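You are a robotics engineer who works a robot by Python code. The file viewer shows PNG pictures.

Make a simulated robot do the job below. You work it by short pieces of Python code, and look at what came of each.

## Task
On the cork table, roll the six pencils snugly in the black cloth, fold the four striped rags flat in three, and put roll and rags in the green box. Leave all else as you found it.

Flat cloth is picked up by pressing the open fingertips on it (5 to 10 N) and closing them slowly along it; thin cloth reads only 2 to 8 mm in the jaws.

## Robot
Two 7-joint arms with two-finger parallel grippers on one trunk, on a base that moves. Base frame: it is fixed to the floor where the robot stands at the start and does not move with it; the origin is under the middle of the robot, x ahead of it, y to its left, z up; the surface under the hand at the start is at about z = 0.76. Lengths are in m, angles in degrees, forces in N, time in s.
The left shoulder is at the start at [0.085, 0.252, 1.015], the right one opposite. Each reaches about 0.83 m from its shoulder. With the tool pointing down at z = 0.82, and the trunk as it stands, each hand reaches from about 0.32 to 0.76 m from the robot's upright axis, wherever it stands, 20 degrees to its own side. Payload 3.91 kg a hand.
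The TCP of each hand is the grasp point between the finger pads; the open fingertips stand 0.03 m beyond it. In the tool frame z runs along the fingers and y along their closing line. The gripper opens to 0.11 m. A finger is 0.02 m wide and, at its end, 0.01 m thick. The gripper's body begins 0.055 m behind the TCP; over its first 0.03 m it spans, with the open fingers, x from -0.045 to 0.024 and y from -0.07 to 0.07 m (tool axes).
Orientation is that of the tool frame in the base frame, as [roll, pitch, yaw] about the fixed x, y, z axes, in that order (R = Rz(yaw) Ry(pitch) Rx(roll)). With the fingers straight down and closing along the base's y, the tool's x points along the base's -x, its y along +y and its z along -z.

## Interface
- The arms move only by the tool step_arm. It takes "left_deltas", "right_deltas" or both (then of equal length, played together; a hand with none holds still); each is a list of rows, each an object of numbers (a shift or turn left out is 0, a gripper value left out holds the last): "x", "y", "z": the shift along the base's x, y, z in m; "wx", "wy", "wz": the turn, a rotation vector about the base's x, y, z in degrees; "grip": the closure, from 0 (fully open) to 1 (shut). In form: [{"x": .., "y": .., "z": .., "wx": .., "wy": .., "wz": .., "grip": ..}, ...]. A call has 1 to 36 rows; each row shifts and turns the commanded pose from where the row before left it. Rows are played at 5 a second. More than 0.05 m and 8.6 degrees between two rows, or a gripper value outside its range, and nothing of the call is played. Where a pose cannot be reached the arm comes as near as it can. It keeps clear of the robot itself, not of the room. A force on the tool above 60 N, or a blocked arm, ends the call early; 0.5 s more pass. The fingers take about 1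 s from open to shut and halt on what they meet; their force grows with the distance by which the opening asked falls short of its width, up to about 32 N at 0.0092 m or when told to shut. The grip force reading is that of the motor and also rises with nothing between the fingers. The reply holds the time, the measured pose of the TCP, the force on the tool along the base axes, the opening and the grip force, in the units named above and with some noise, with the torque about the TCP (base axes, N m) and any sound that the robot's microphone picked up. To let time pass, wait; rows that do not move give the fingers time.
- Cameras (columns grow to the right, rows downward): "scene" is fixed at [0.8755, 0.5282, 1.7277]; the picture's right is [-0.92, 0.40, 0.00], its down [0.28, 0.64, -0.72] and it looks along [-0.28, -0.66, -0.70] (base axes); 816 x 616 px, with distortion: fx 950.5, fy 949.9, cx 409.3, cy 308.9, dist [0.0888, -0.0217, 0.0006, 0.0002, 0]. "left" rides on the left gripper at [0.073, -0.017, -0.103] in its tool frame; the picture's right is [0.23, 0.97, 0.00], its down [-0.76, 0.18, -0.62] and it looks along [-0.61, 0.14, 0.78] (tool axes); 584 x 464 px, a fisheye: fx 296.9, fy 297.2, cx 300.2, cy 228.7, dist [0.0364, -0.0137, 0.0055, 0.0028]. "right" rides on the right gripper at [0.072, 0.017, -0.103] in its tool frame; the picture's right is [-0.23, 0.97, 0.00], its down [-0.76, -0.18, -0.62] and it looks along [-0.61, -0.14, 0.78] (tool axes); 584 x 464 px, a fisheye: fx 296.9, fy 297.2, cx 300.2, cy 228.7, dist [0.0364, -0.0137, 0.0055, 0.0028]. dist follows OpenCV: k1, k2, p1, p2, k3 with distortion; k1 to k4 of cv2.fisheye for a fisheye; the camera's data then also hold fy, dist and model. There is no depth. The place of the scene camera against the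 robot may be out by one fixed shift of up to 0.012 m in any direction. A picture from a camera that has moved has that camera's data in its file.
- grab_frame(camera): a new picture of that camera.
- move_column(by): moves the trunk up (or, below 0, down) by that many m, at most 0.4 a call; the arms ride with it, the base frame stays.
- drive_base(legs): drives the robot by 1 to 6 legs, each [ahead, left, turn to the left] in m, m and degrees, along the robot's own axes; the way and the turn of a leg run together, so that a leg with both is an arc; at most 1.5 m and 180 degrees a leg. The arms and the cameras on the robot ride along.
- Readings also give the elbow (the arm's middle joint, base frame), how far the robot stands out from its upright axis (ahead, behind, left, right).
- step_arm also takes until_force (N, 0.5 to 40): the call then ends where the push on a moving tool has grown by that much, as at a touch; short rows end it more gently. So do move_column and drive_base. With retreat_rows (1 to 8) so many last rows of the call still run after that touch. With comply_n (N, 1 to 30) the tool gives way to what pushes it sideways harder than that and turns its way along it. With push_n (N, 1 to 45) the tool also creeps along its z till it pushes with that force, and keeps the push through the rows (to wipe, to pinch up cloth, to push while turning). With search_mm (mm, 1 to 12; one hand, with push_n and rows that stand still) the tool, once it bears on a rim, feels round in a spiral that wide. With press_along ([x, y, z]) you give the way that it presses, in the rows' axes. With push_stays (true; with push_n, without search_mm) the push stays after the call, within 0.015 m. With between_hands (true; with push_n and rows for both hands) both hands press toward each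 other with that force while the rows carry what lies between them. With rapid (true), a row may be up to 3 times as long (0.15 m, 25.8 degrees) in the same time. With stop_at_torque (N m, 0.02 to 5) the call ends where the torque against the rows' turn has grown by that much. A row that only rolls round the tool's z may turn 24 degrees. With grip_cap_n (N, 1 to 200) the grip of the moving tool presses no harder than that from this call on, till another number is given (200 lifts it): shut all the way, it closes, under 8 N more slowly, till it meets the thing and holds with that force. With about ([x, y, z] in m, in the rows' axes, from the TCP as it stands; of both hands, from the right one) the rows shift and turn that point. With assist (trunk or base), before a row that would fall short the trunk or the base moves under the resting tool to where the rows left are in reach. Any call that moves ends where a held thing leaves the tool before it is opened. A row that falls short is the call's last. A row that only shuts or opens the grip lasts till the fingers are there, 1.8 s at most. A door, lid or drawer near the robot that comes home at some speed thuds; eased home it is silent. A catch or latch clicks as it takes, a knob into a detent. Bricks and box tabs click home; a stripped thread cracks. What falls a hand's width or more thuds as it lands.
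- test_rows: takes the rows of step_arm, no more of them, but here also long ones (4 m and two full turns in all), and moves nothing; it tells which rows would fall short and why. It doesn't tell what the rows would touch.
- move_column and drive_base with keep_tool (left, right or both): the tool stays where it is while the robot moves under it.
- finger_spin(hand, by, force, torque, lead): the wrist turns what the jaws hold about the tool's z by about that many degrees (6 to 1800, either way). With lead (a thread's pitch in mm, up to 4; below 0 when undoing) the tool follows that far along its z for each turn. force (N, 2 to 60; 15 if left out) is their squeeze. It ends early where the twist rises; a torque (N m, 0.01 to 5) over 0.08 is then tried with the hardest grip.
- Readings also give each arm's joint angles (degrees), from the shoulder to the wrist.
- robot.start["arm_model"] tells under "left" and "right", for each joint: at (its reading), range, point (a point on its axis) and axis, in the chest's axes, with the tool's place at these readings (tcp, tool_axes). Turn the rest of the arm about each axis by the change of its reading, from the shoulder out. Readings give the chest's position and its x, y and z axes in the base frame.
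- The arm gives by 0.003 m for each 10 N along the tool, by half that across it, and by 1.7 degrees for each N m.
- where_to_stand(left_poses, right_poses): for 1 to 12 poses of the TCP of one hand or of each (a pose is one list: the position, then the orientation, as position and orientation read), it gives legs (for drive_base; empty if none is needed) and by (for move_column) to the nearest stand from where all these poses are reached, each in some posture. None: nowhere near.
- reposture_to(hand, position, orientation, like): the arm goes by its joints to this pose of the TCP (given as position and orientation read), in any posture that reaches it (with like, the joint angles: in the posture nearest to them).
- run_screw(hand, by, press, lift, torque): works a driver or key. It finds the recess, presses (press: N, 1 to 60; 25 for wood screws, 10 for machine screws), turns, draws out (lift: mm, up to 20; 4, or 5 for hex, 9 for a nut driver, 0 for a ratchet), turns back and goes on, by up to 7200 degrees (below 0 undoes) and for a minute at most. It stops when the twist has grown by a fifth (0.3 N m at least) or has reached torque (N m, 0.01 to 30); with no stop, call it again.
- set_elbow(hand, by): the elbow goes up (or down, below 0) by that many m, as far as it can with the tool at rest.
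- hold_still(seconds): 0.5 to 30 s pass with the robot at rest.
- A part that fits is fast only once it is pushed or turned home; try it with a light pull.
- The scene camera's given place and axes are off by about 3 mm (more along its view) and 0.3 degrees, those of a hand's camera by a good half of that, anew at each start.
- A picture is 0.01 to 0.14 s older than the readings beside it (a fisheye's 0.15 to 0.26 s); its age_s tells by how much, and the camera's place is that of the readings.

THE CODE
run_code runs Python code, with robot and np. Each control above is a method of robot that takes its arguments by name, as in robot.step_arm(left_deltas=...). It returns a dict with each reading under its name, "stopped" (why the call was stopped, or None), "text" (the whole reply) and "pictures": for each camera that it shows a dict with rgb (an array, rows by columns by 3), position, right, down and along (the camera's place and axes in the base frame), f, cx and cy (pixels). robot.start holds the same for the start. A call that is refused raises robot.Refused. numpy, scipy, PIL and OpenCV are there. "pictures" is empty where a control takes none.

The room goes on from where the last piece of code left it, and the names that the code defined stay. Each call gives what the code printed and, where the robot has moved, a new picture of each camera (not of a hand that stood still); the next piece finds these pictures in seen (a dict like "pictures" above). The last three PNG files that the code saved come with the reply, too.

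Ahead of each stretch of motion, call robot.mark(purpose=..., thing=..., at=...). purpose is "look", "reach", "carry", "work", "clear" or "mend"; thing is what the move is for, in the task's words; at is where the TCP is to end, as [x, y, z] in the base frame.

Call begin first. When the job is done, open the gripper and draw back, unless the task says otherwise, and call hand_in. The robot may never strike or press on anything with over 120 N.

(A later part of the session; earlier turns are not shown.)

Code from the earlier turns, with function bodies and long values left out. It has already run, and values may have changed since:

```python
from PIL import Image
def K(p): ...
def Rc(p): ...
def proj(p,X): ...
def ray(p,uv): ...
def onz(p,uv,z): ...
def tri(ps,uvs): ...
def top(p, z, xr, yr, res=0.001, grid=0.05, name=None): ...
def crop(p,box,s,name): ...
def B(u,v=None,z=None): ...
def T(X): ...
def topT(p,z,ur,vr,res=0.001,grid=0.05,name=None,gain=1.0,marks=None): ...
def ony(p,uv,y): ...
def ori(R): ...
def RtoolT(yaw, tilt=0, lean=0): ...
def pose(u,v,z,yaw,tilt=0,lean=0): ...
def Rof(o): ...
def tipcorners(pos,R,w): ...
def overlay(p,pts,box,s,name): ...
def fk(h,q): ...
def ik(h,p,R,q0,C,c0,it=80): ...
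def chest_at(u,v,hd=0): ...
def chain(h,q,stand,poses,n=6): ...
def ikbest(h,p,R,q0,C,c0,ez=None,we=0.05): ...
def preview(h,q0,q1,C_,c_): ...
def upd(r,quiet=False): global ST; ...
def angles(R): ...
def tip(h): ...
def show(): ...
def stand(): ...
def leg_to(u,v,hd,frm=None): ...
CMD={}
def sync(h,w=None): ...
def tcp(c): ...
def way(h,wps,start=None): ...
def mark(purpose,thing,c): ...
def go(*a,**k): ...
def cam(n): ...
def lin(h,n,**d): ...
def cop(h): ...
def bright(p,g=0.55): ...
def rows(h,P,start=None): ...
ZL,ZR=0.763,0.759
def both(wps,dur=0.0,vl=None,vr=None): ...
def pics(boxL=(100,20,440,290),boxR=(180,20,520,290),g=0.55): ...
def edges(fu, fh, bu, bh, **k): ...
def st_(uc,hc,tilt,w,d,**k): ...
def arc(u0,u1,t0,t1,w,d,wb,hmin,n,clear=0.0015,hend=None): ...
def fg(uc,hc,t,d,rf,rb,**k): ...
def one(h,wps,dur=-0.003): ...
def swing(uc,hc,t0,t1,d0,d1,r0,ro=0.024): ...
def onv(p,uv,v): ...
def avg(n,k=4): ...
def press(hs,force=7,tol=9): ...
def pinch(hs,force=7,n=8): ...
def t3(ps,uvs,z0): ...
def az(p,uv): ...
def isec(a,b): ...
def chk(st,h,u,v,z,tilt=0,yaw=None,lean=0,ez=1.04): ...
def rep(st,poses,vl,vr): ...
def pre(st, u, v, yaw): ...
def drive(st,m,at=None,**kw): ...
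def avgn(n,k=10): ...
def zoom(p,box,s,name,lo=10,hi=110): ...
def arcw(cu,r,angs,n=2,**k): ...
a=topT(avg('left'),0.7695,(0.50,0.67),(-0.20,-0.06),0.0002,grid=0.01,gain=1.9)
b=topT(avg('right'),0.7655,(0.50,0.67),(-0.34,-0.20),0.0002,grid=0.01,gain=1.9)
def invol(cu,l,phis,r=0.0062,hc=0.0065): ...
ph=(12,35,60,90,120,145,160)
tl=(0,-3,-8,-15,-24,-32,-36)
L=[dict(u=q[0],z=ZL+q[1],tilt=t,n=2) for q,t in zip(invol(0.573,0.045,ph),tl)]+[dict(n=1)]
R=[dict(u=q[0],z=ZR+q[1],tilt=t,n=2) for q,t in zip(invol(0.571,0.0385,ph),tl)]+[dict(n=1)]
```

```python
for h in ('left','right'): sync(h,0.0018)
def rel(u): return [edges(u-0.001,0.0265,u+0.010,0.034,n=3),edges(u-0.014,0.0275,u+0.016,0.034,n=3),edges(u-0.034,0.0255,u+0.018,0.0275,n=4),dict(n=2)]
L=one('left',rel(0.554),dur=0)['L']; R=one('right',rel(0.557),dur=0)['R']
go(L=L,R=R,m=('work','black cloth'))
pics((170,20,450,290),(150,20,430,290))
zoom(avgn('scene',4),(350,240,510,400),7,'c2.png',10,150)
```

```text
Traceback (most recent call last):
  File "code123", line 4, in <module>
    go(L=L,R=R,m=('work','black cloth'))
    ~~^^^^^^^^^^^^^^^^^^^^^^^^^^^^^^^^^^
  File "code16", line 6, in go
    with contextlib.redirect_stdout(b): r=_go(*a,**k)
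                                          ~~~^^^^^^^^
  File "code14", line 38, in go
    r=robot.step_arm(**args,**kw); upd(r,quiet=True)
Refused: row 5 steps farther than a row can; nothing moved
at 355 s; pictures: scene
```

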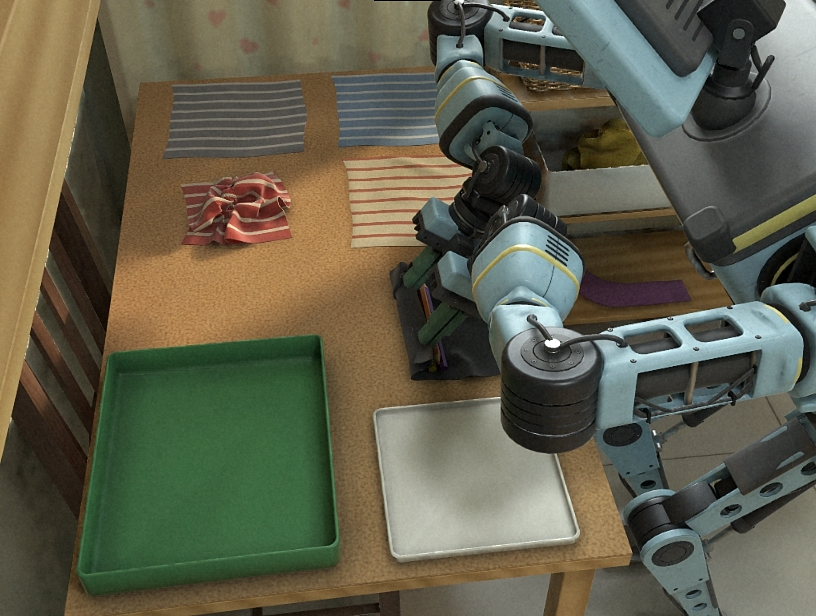

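```python
def rel(u): return [edges(u-0.001,0.0265,u+0.010,0.034,n=3),edges(u-0.014,0.0275,u+0.016,0.034,n=5),edges(u-0.034,0.0255,u+0.018,0.0275,n=4),dict(n=2)]
L=one('left',rel(0.554),dur=0)['L']; R=one('right',rel(0.557),dur=0)['R']
go(L=L,R=R,m=('work','black cloth'))
pics((170,20,450,290),(150,20,430,290))
zoom(avgn('scene',4),(350,240,510,400),7,'c2.png',10,150)
```

```text
t=358.4 left tip [ 0.5461 -0.1426  0.7899] err [0.1 0.9 0.4] ang [89.9 -2.8  0.3] w 0.0525 gf 0.0 F [-0.  -0.2 -0.2] q [124  14 -90  99  86 -90  -6]
 t=358.4 right tip [ 0.5497 -0.2608  0.7854] err [ 0.7 -1.  -0.1] ang [-89.6  -2.1   0.5] w 0.0530 gf 0.0 F [ 0.2 -0.2  0.2] q [126  33 -94 110  88 -86 -12]
at 359 s; pictures: scene, right, left, hands.png, c2.png
```

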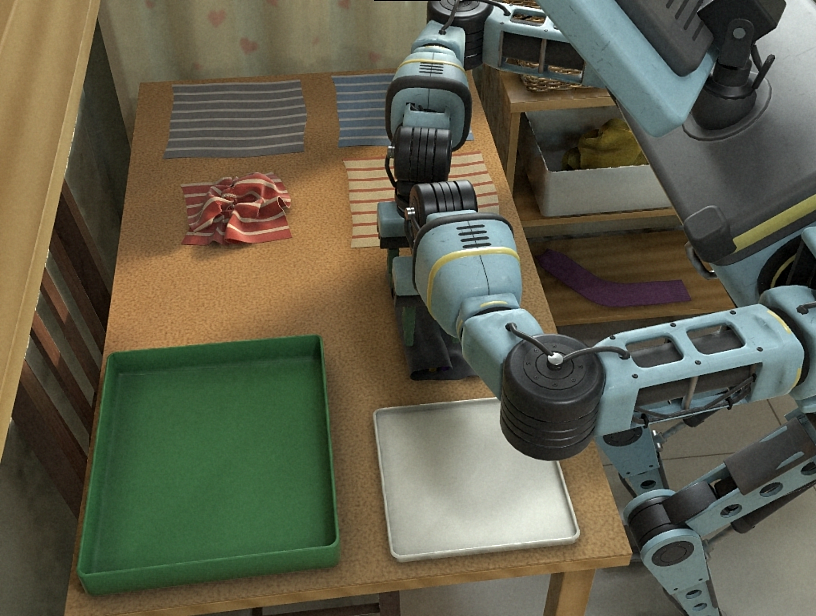

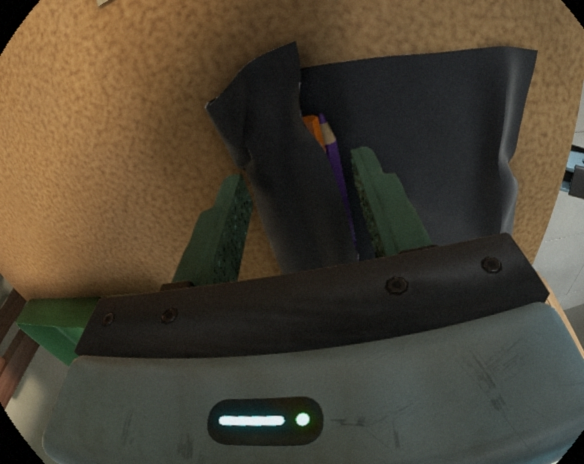

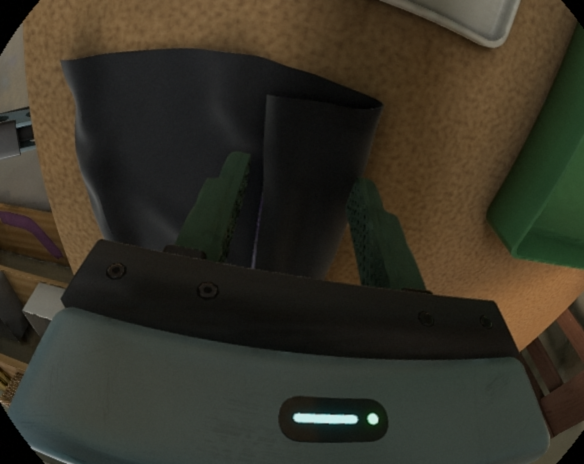

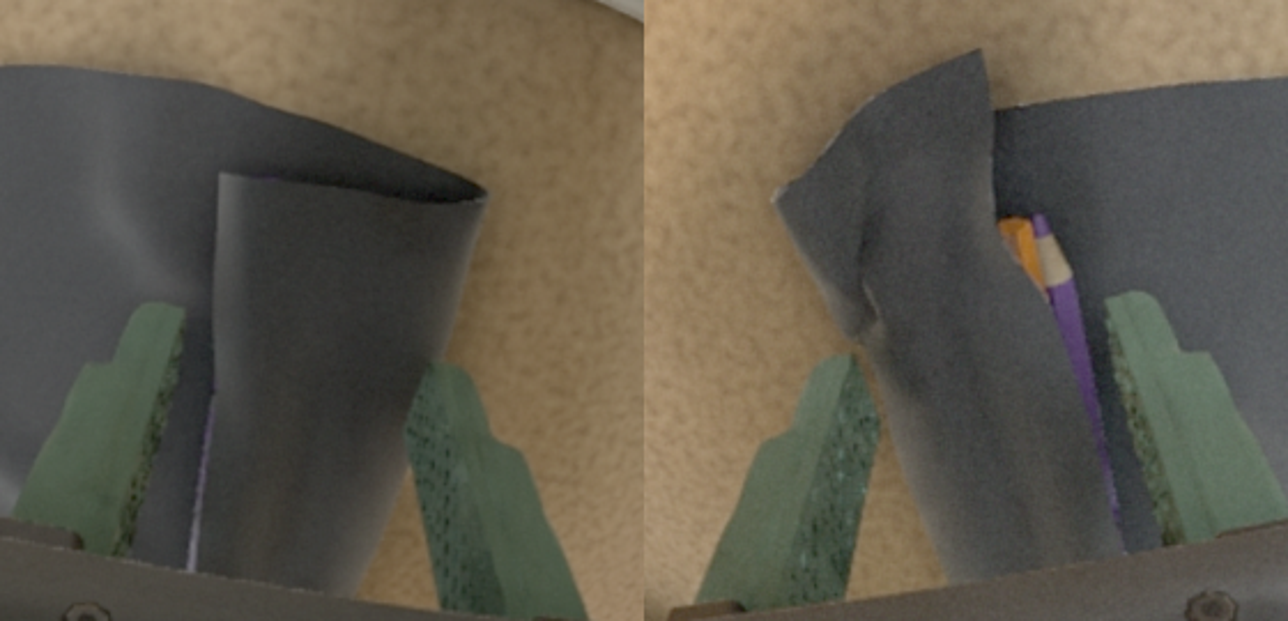

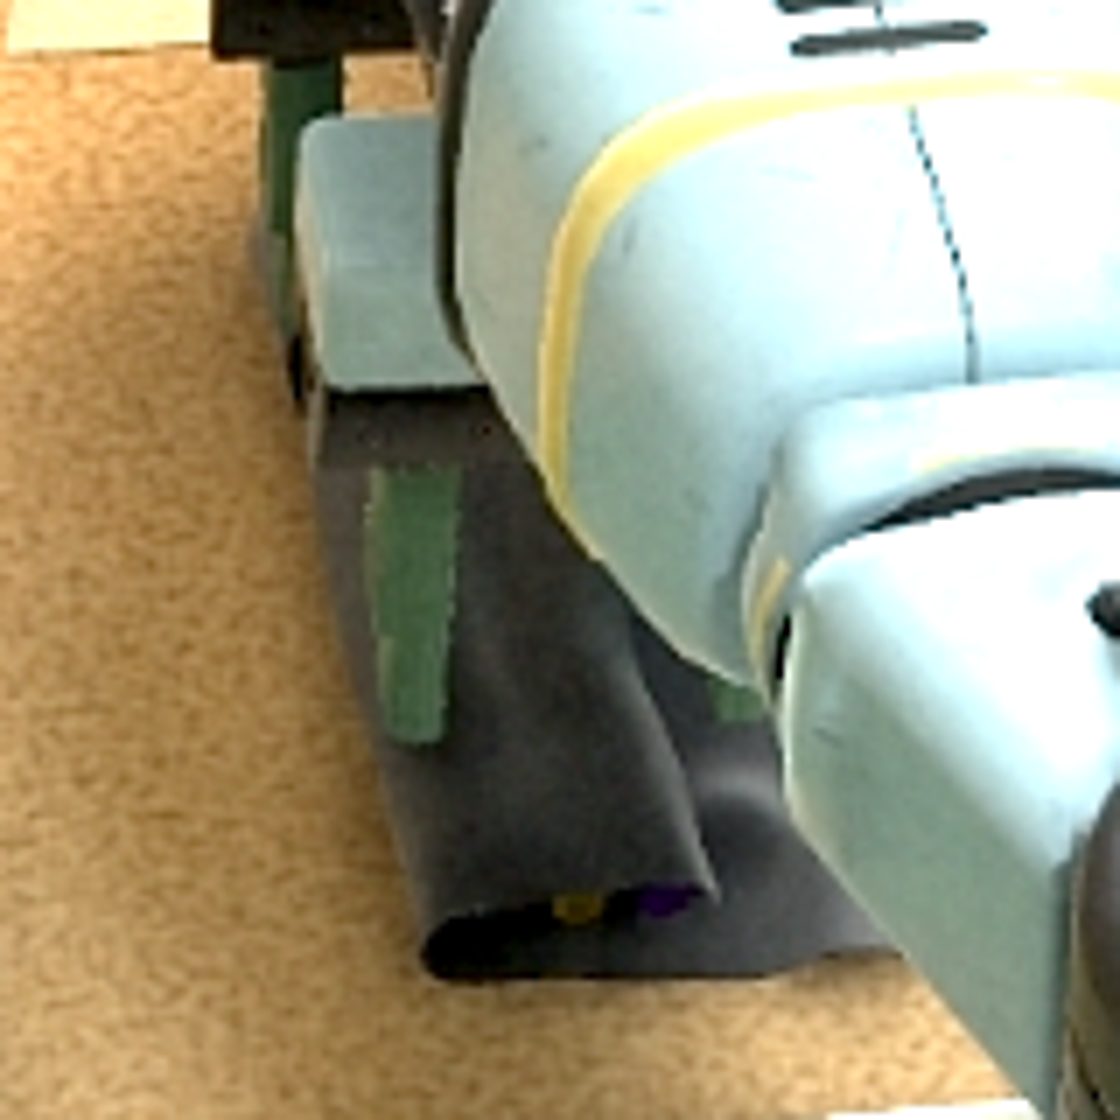

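```python
W=[dict(u=0.52,h=0.034,w=0.045,tilt=0,n=3),dict(u=0.432,h=0.026,w=0.038,tilt=0.5,n=6),dict(n=1)]
go(**both(W,dur=0),test=True)
go(**both(W,dur=0),m=('reach','black cloth'))
a=topT(avg('left'),0.763,(0.37,0.61),(-0.20,-0.06),0.00024,grid=0.01,gain=1.9)
b=topT(avg('right'),0.759,(0.37,0.61),(-0.34,-0.20),0.00024,grid=0.01,gain=1.9)
Image.fromarray(np.concatenate([a,b],1)).save('top.png')
ps=avg('scene'); topT(ps,0.772,(0.48,0.62),(-0.35,-0.05),0.0003,grid=0.01,name='top2.png',gain=1.8)
```

```text
every row is in reach
 t=361.0 left tip [ 0.4323 -0.1424  0.7893] err [0.3 1.2 0.3] ang [90.  -0.1  0.2] w 0.0377 gf 0.1 F [-0.1 -0.1  0. ] q [123  15 -89 119  89 -92  14]
 t=361.0 right tip [ 0.4324 -0.2608  0.785 ] err [ 0.4 -0.9  0. ] ang [-89.7   0.4   0.4] w 0.0400 gf 0.0 F [0.  0.  0.1] q [127  36 -94 132  90 -87   6]
at 361 s; pictures: scene, right, left, top.png, top2.png
```

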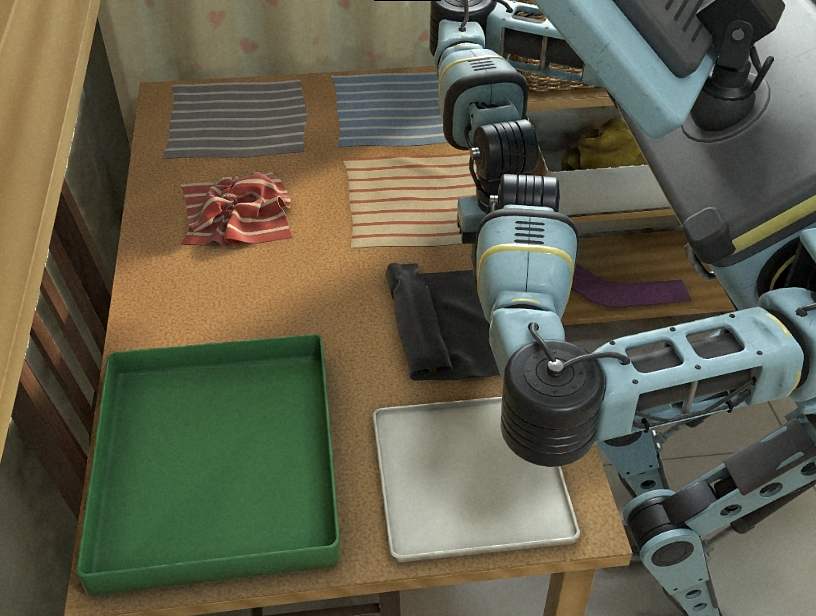

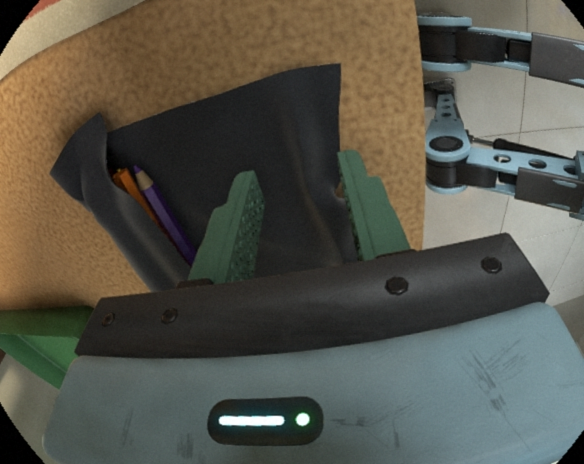

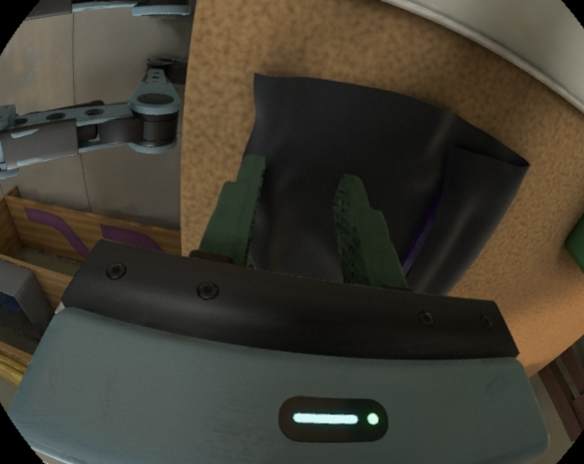

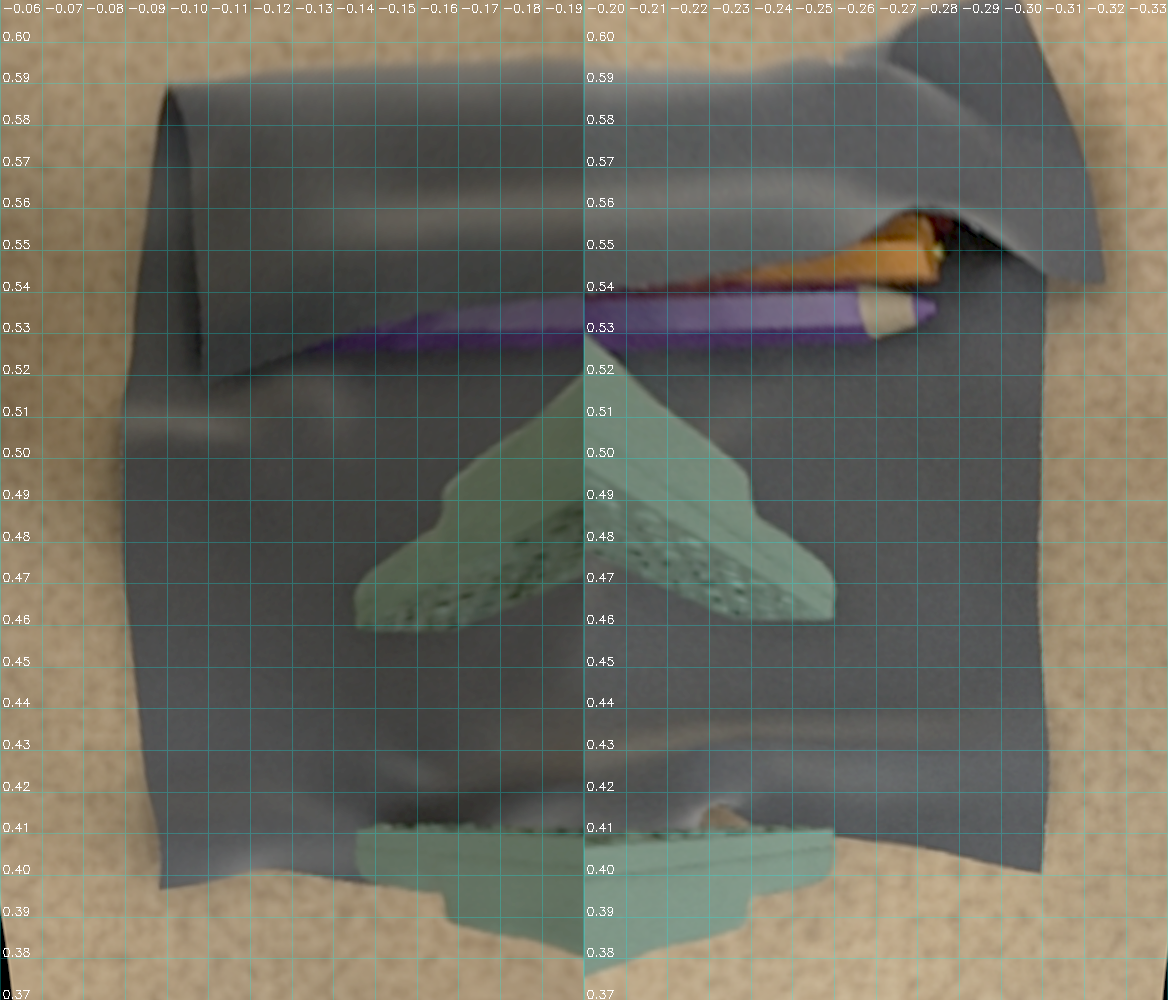

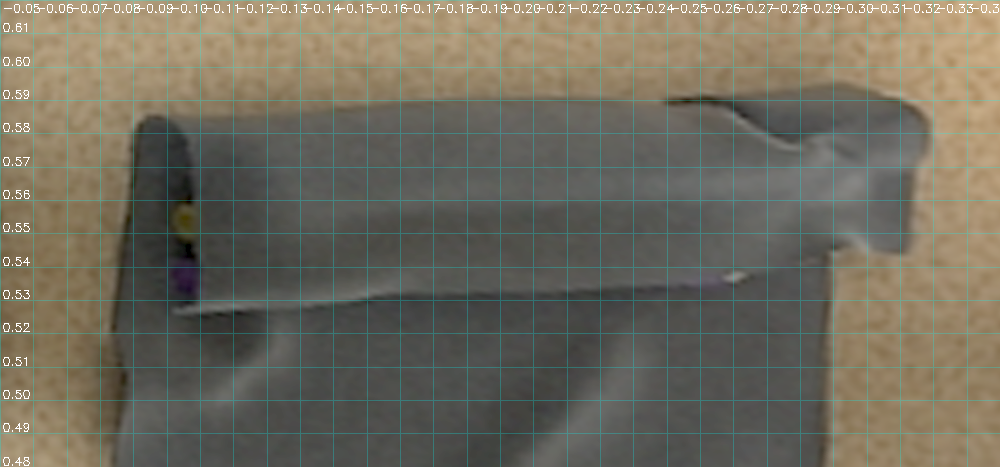

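```python
go(L=[dict(u=0.4235,v=-0.142,z=ZL+0.003,tilt=0.1,w=0.037,n=4),dict(n=1)],R=[dict(u=0.4335,v=-0.261,z=ZR+0.003,tilt=0.6,w=0.037,n=4),dict(n=1)],m=('reach','black cloth'),quiet=True)
for h in ('left','right'): sync(h)
press(['left','right'])
robot.mark(purpose='work',thing='black cloth',at=[round(float(a),4) for a in tcp(CMD['left'])[0]])
pinch(['left','right'])
a=topT(avg('left'),0.7685,(0.39,0.61),(-0.20,-0.06),0.00024,grid=0.01,gain=1.9)
b=topT(avg('right'),0.7645,(0.39,0.61),(-0.34,-0.20),0.00024,grid=0.01,gain=1.9)
Image.fromarray(np.concatenate([a,b],1)).save('top.png')
```

```text
cop {'left': array([-8.8, -7.1]), 'right': array([  7.3, -11.9])} [6.6, 8.5]
 t=367.6 left tip [ 0.4236 -0.1418  0.762 ] err [0. 0. 0.] ang [90.1 -0.1 -0.1] w 0.0021 gf 32.2 F [0.7 0.5 6.7] q [120  15 -92 120  84 -90  15]
 t=367.6 right tip [ 0.4329 -0.2613  0.7593] err [0. 0. 0.] ang [-89.8   0.7   0.4] w 0.0018 gf 32.2 F [-2.1 -0.3  7.5] q [124  36 -96 131  86 -85   6]
at 368 s; pictures: scene, right, left, top.png
```

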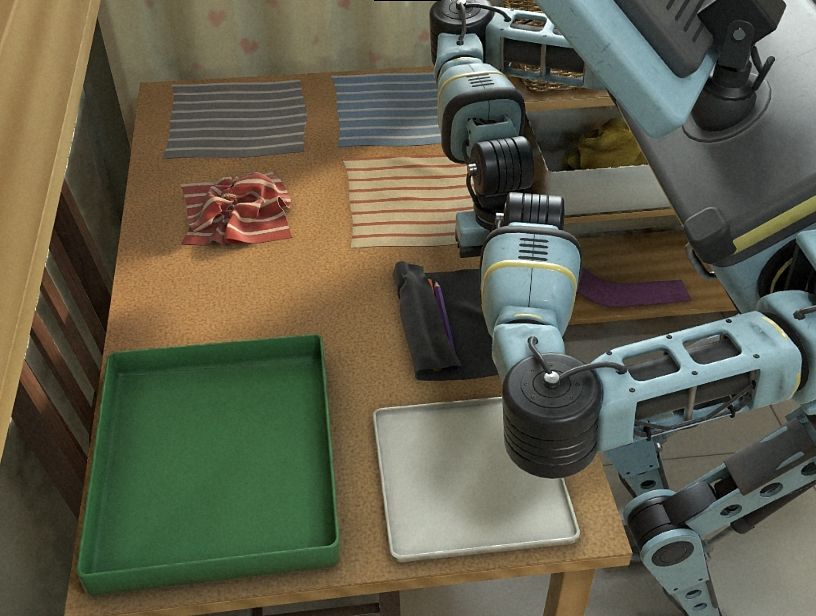

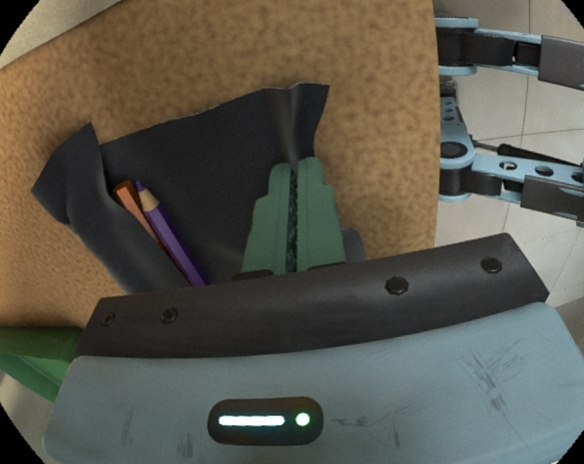

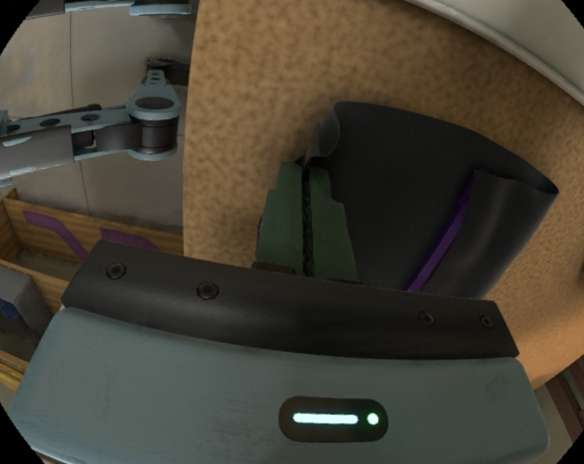

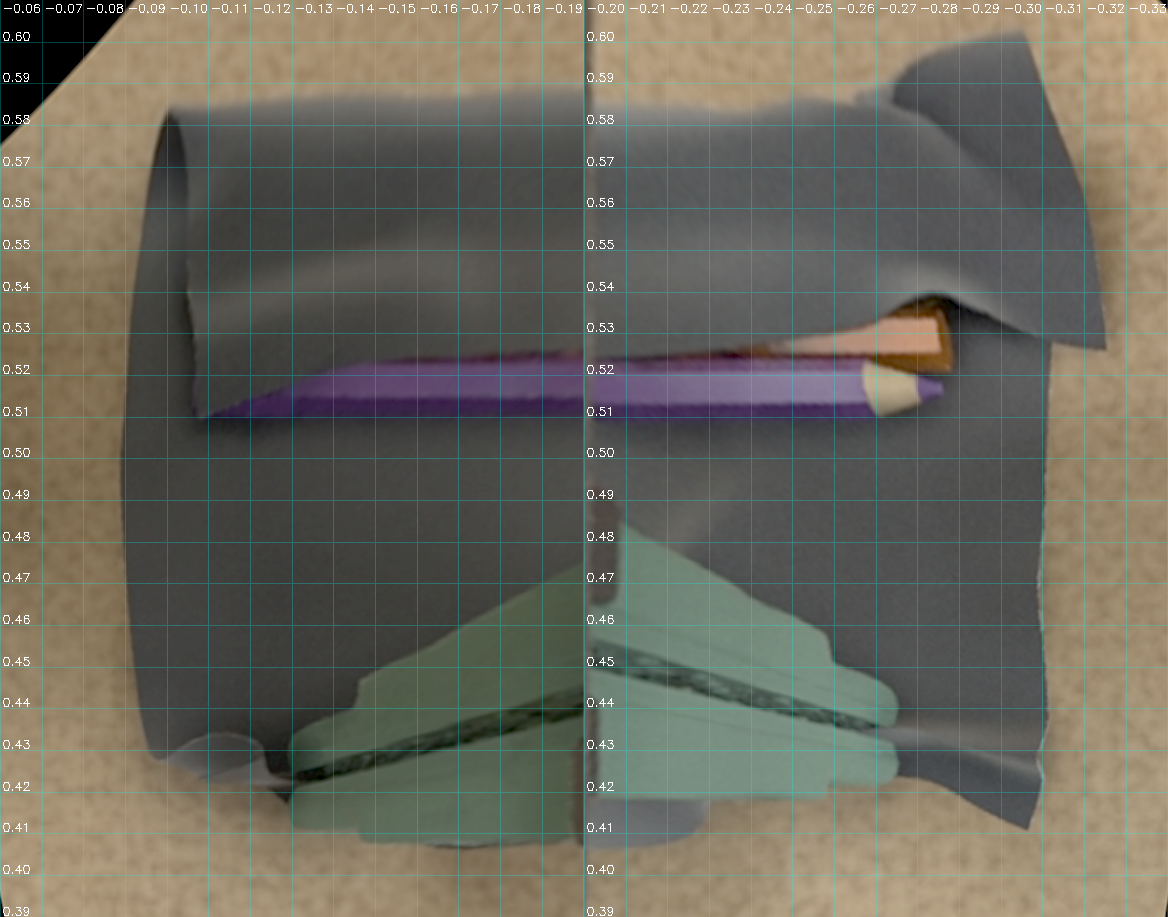

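```python
def invol2(cu,l,phis,r=0.0065,hc=0.0065):
    # mirror of invol: the ply leaves the near pencil, then the near top pencil, then the far top pencil
    out=[]
    for p in phis:
        a=np.radians(p)
        if p<=120: c=np.array([cu,hc]); rem=l-r*a
        elif p<=180: c=np.array([cu+0.007,hc+0.010]); rem=l-r*a-0.0125
        else: c=np.array([cu+0.033,hc+0.010]); rem=l-r*a-0.0125-0.026
        out.append(c+r*np.array([-np.sin(a),-np.cos(a)])+rem*np.array([-np.cos(a),np.sin(a)]))
    return out
ph=(8,30,60,90,120,150,172,186); tl=(0,0,2,5,9,13,15,15); ns=(2,2,3,3,3,3,2,2)
CMD['left'][2]-=0.0005; CMD['right'][2]-=0.0012
L=[dict(u=q[0],z=ZL+q[1],tilt=t,n=n) for q,t,n in zip(invol2(0.5165,0.093,ph),tl,ns)]+[dict(n=1)]
R=[dict(u=q[0],z=ZR+q[1],tilt=t,n=n) for q,t,n in zip(invol2(0.5165,0.0836,ph),tl,ns)]+[dict(n=1)]
print([np.round([w['u'],w['z']-ZL],4) for w in L[:-1]]); print([np.round([w['u'],w['z']-ZR],4) for w in R[:-1]])
go(L=L,R=R,test=True)
go(L=L[:4]+[dict(n=1)],R=R[:4]+[dict(n=1)],m=('work','black cloth'))
Lr,Rr=L[4:],R[4:]
pics((200,20,480,290),(120,20,400,290))
zoom(avgn('scene',4),(370,240,530,400),7,'c2.png',10,150)
```

```text
[array([0.4244, 0.0129]), array([0.4357, 0.0457]), array([0.4678, 0.0779]), array([0.51  , 0.0893]), array([0.5506, 0.0785]), array([0.5752, 0.0539]), array([0.583 , 0.0314]), array([0.5834, 0.0195])]
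[array([0.4337, 0.0116]), array([0.4438, 0.041 ]), array([0.4725, 0.0698]), array([0.51  , 0.0799]), array([0.5459, 0.0704]), array([0.5671, 0.0492]), array([0.5737, 0.0301]), array([0.574 , 0.0205])]
every row is in reach
 t=370.3 left tip [ 0.5097 -0.141   0.85  ] err [-0.3  0.8 -2.3] ang [89.9  5.4  0.2] w 0.0021 gf 32.0 F [ 0.3 -0.4 -0.4] q [126  14 -82 100  98 -98  -4]
 t=370.3 right tip [ 0.5107 -0.2622  0.8377] err [ 0.7 -0.9 -1.2] ang [-89.9   5.1   0.5] w 0.0018 gf 31.9 F [-0.3  0.1 -0.5] q [129  34 -88 112 100 -93 -10]
at 370 s; pictures: scene, right, left, hands.png, c2.png
```

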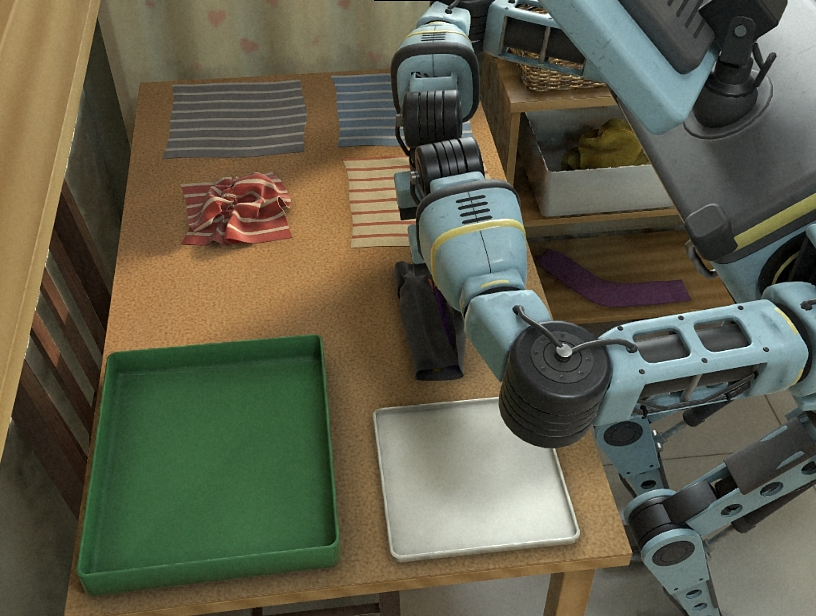

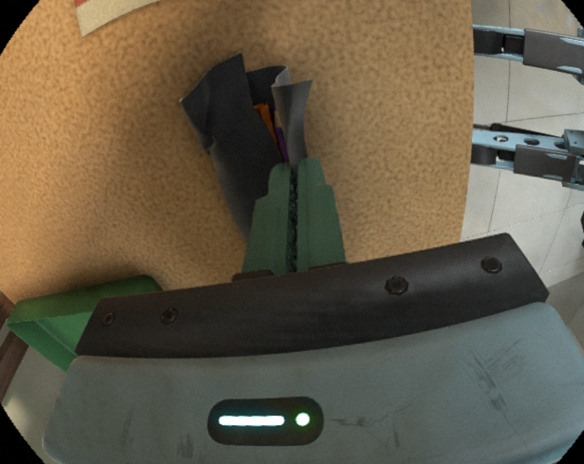

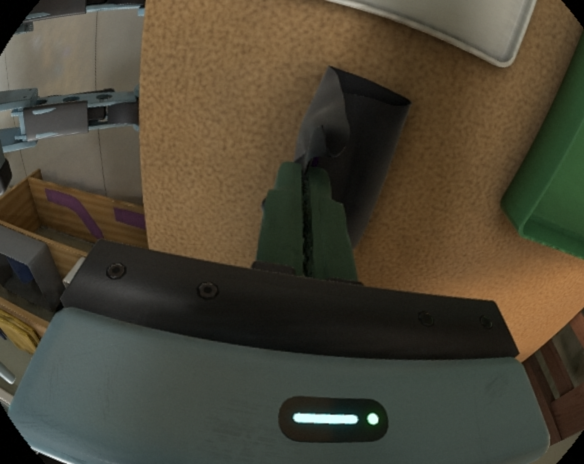

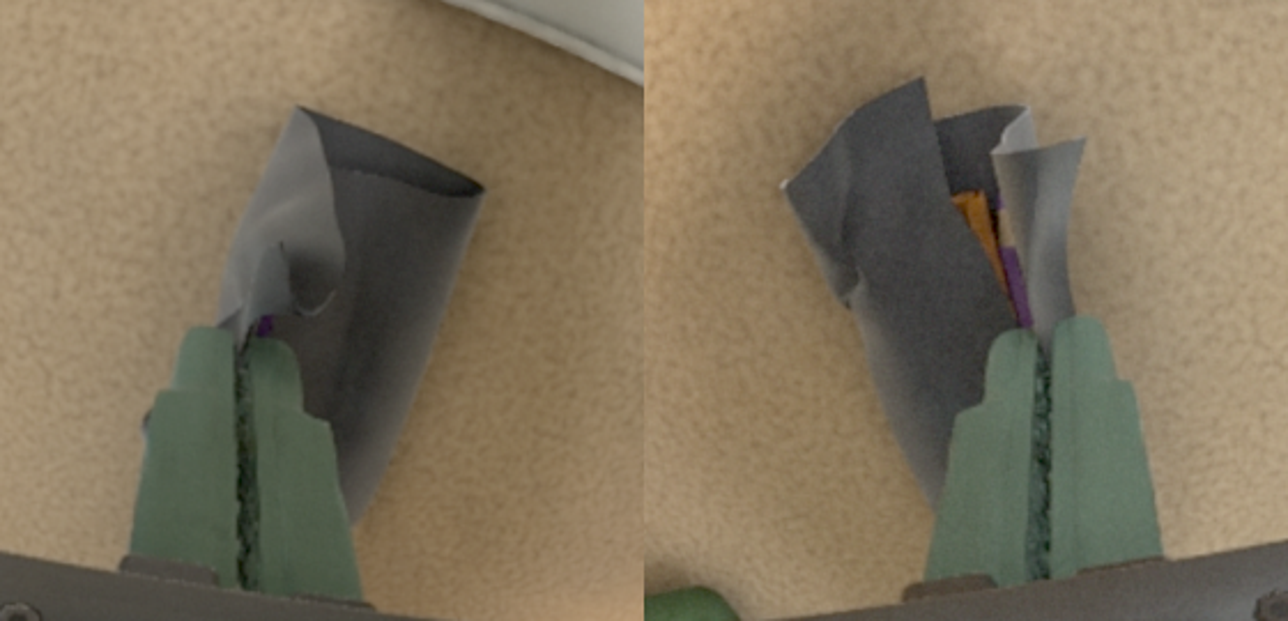

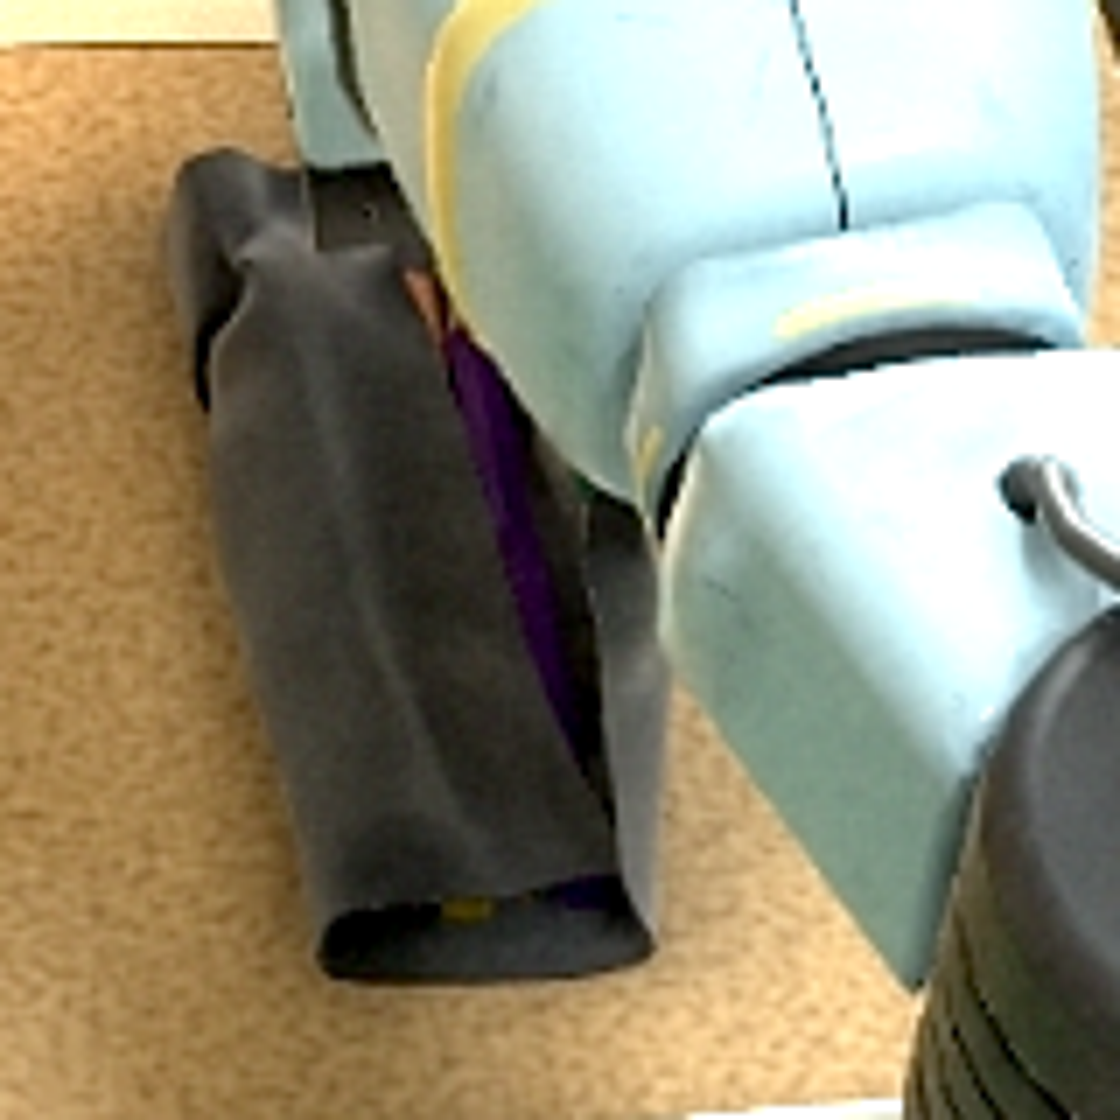

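```python
for h in ('left','right'): sync(h,0.0)
L=[dict(u=0.552,z=ZL+0.077,tilt=9,n=3),dict(u=0.579,z=ZL+0.052,tilt=13,n=3),dict(u=0.588,z=ZL+0.030,tilt=15,n=2),dict(u=0.589,z=ZL+0.016,n=2)]
R=[dict(u=0.547,z=ZR+0.069,tilt=9,n=3),dict(u=0.571,z=ZR+0.047,tilt=13,n=3),dict(u=0.579,z=ZR+0.030,tilt=15,n=2),dict(u=0.580,z=ZR+0.021,n=2)]
go(L=L,R=R,m=('work','black cloth'),quiet=True)
def rel2(u,h): return [edges(u-0.006,h+0.006,u+0.004,h+0.003,n=2),edges(u-0.010,h+0.008,u+0.022,h+0.003,n=3),edges(u-0.012,0.027,u+0.048,0.022,n=4),dict(n=2)]
go(L=one('left',rel2(0.589,0.016),dur=0)['L'],R=one('right',rel2(0.580,0.021),dur=0)['R'],m=('clear','black cloth'))
pics((130,20,450,290),(150,20,470,290))
zoom(avgn('scene',4),(350,240,510,400),7,'c2.png',10,150)
```

```text
t=374.9 left tip [ 0.6068 -0.1413  0.7874] err [-0.2 -0.3 -0.1] ang [89.8  4.2  0.3] w 0.0601 gf 0.1 F [ 0.   0.  -0.3] q [122  10 -88  78  91 -93 -22]
 t=374.9 right tip [ 0.5979 -0.2616  0.7826] err [-0.1  0.6 -0.9] ang [-89.8   4.8   0.3] w 0.0606 gf 0.0 F [-0.  -0.2 -0.2] q [125  28 -93  93  95 -89 -25]
at 375 s; pictures: scene, right, left, hands.png, c2.png
```

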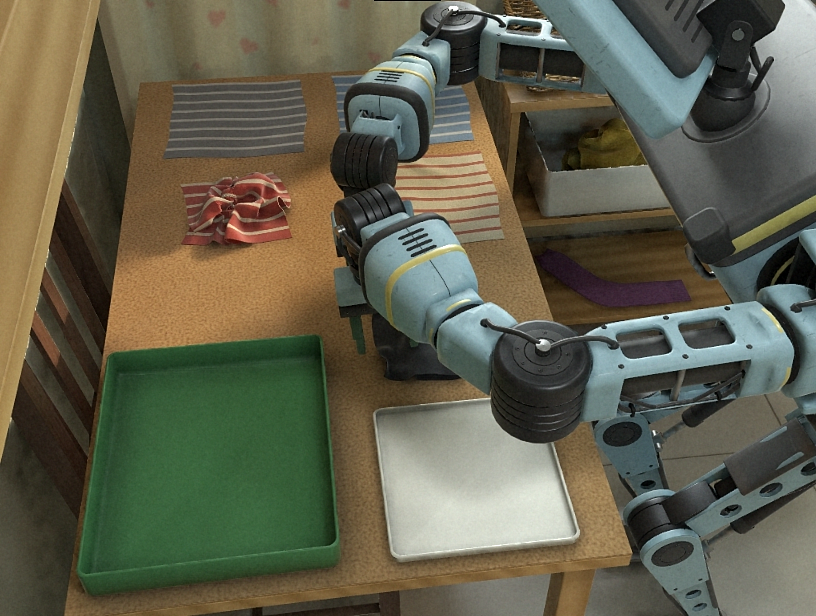

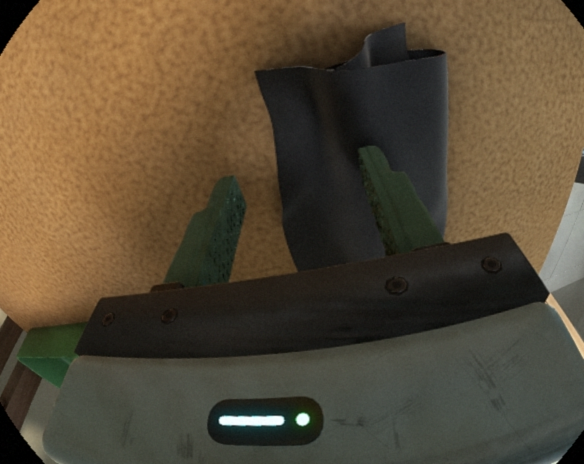

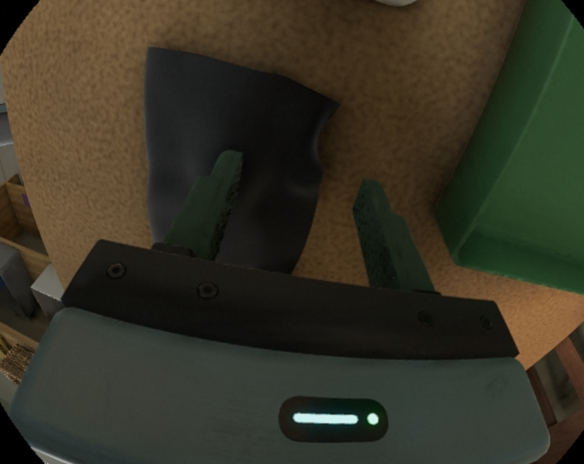

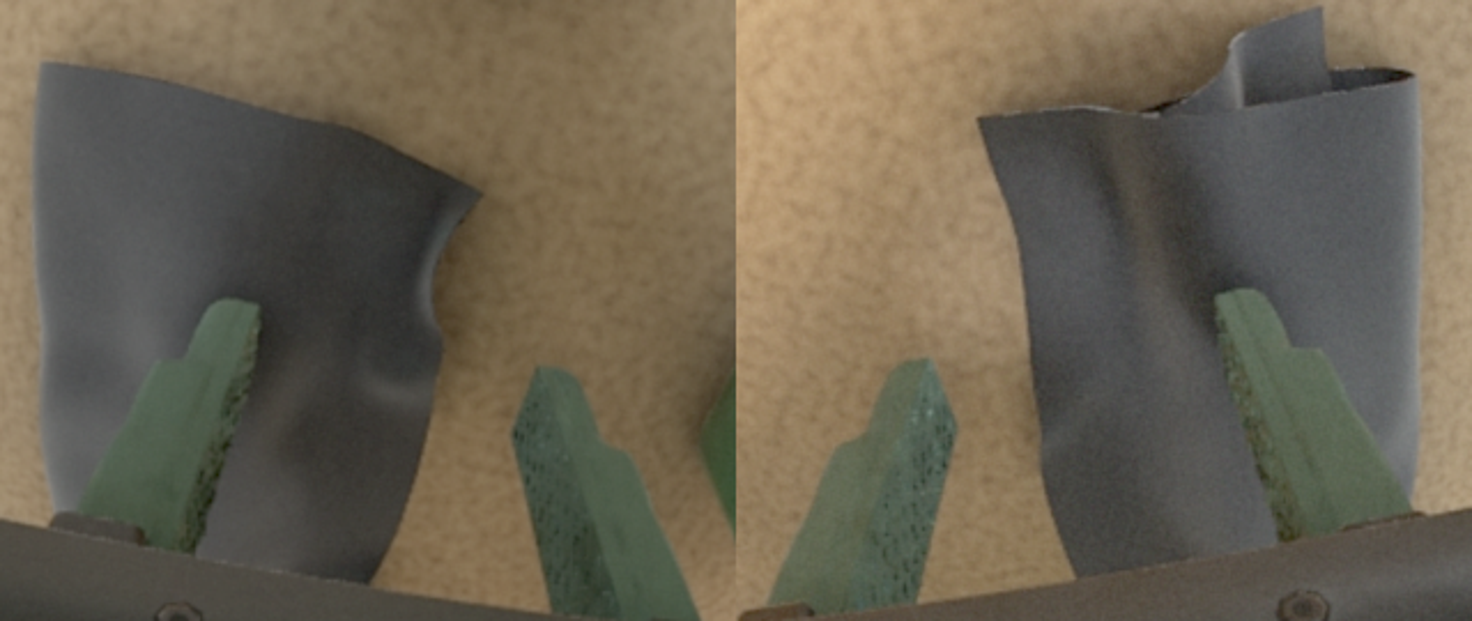

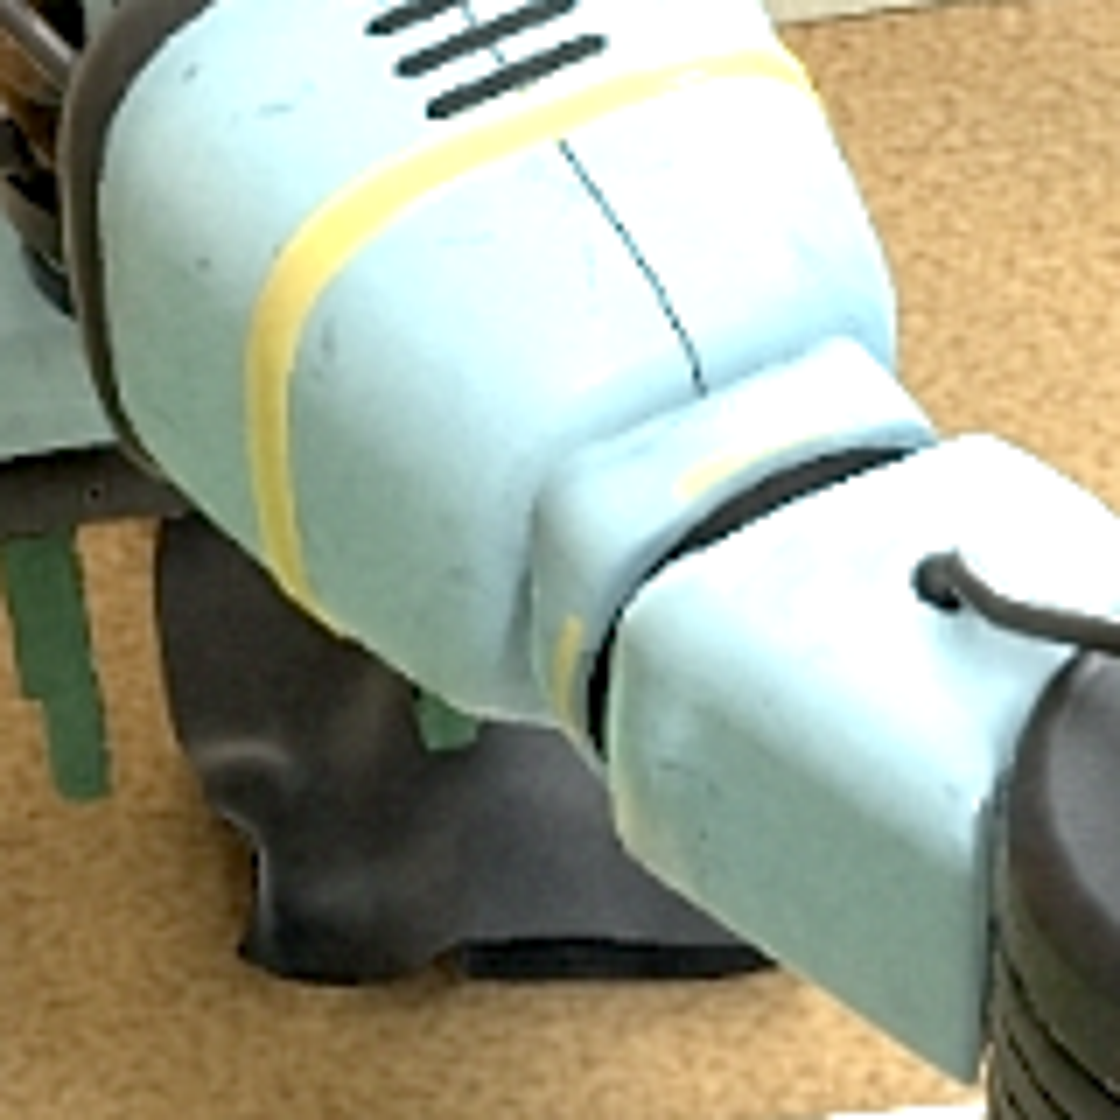

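```python
a=topT(avg('left'),0.7675,(0.48,0.65),(-0.20,-0.06),0.0002,grid=0.01,gain=1.9)
b=topT(avg('right'),0.7635,(0.48,0.65),(-0.34,-0.20),0.0002,grid=0.01,gain=1.9)
Image.fromarray(np.concatenate([a,b],1)).save('top.png')
topT(avg('scene'),0.763,(0.48,0.65),(-0.16,-0.05),0.0002,grid=0.01,gain=2.2,name='top2.png')
```

```text
at 375 s; pictures: top.png, top2.png
```

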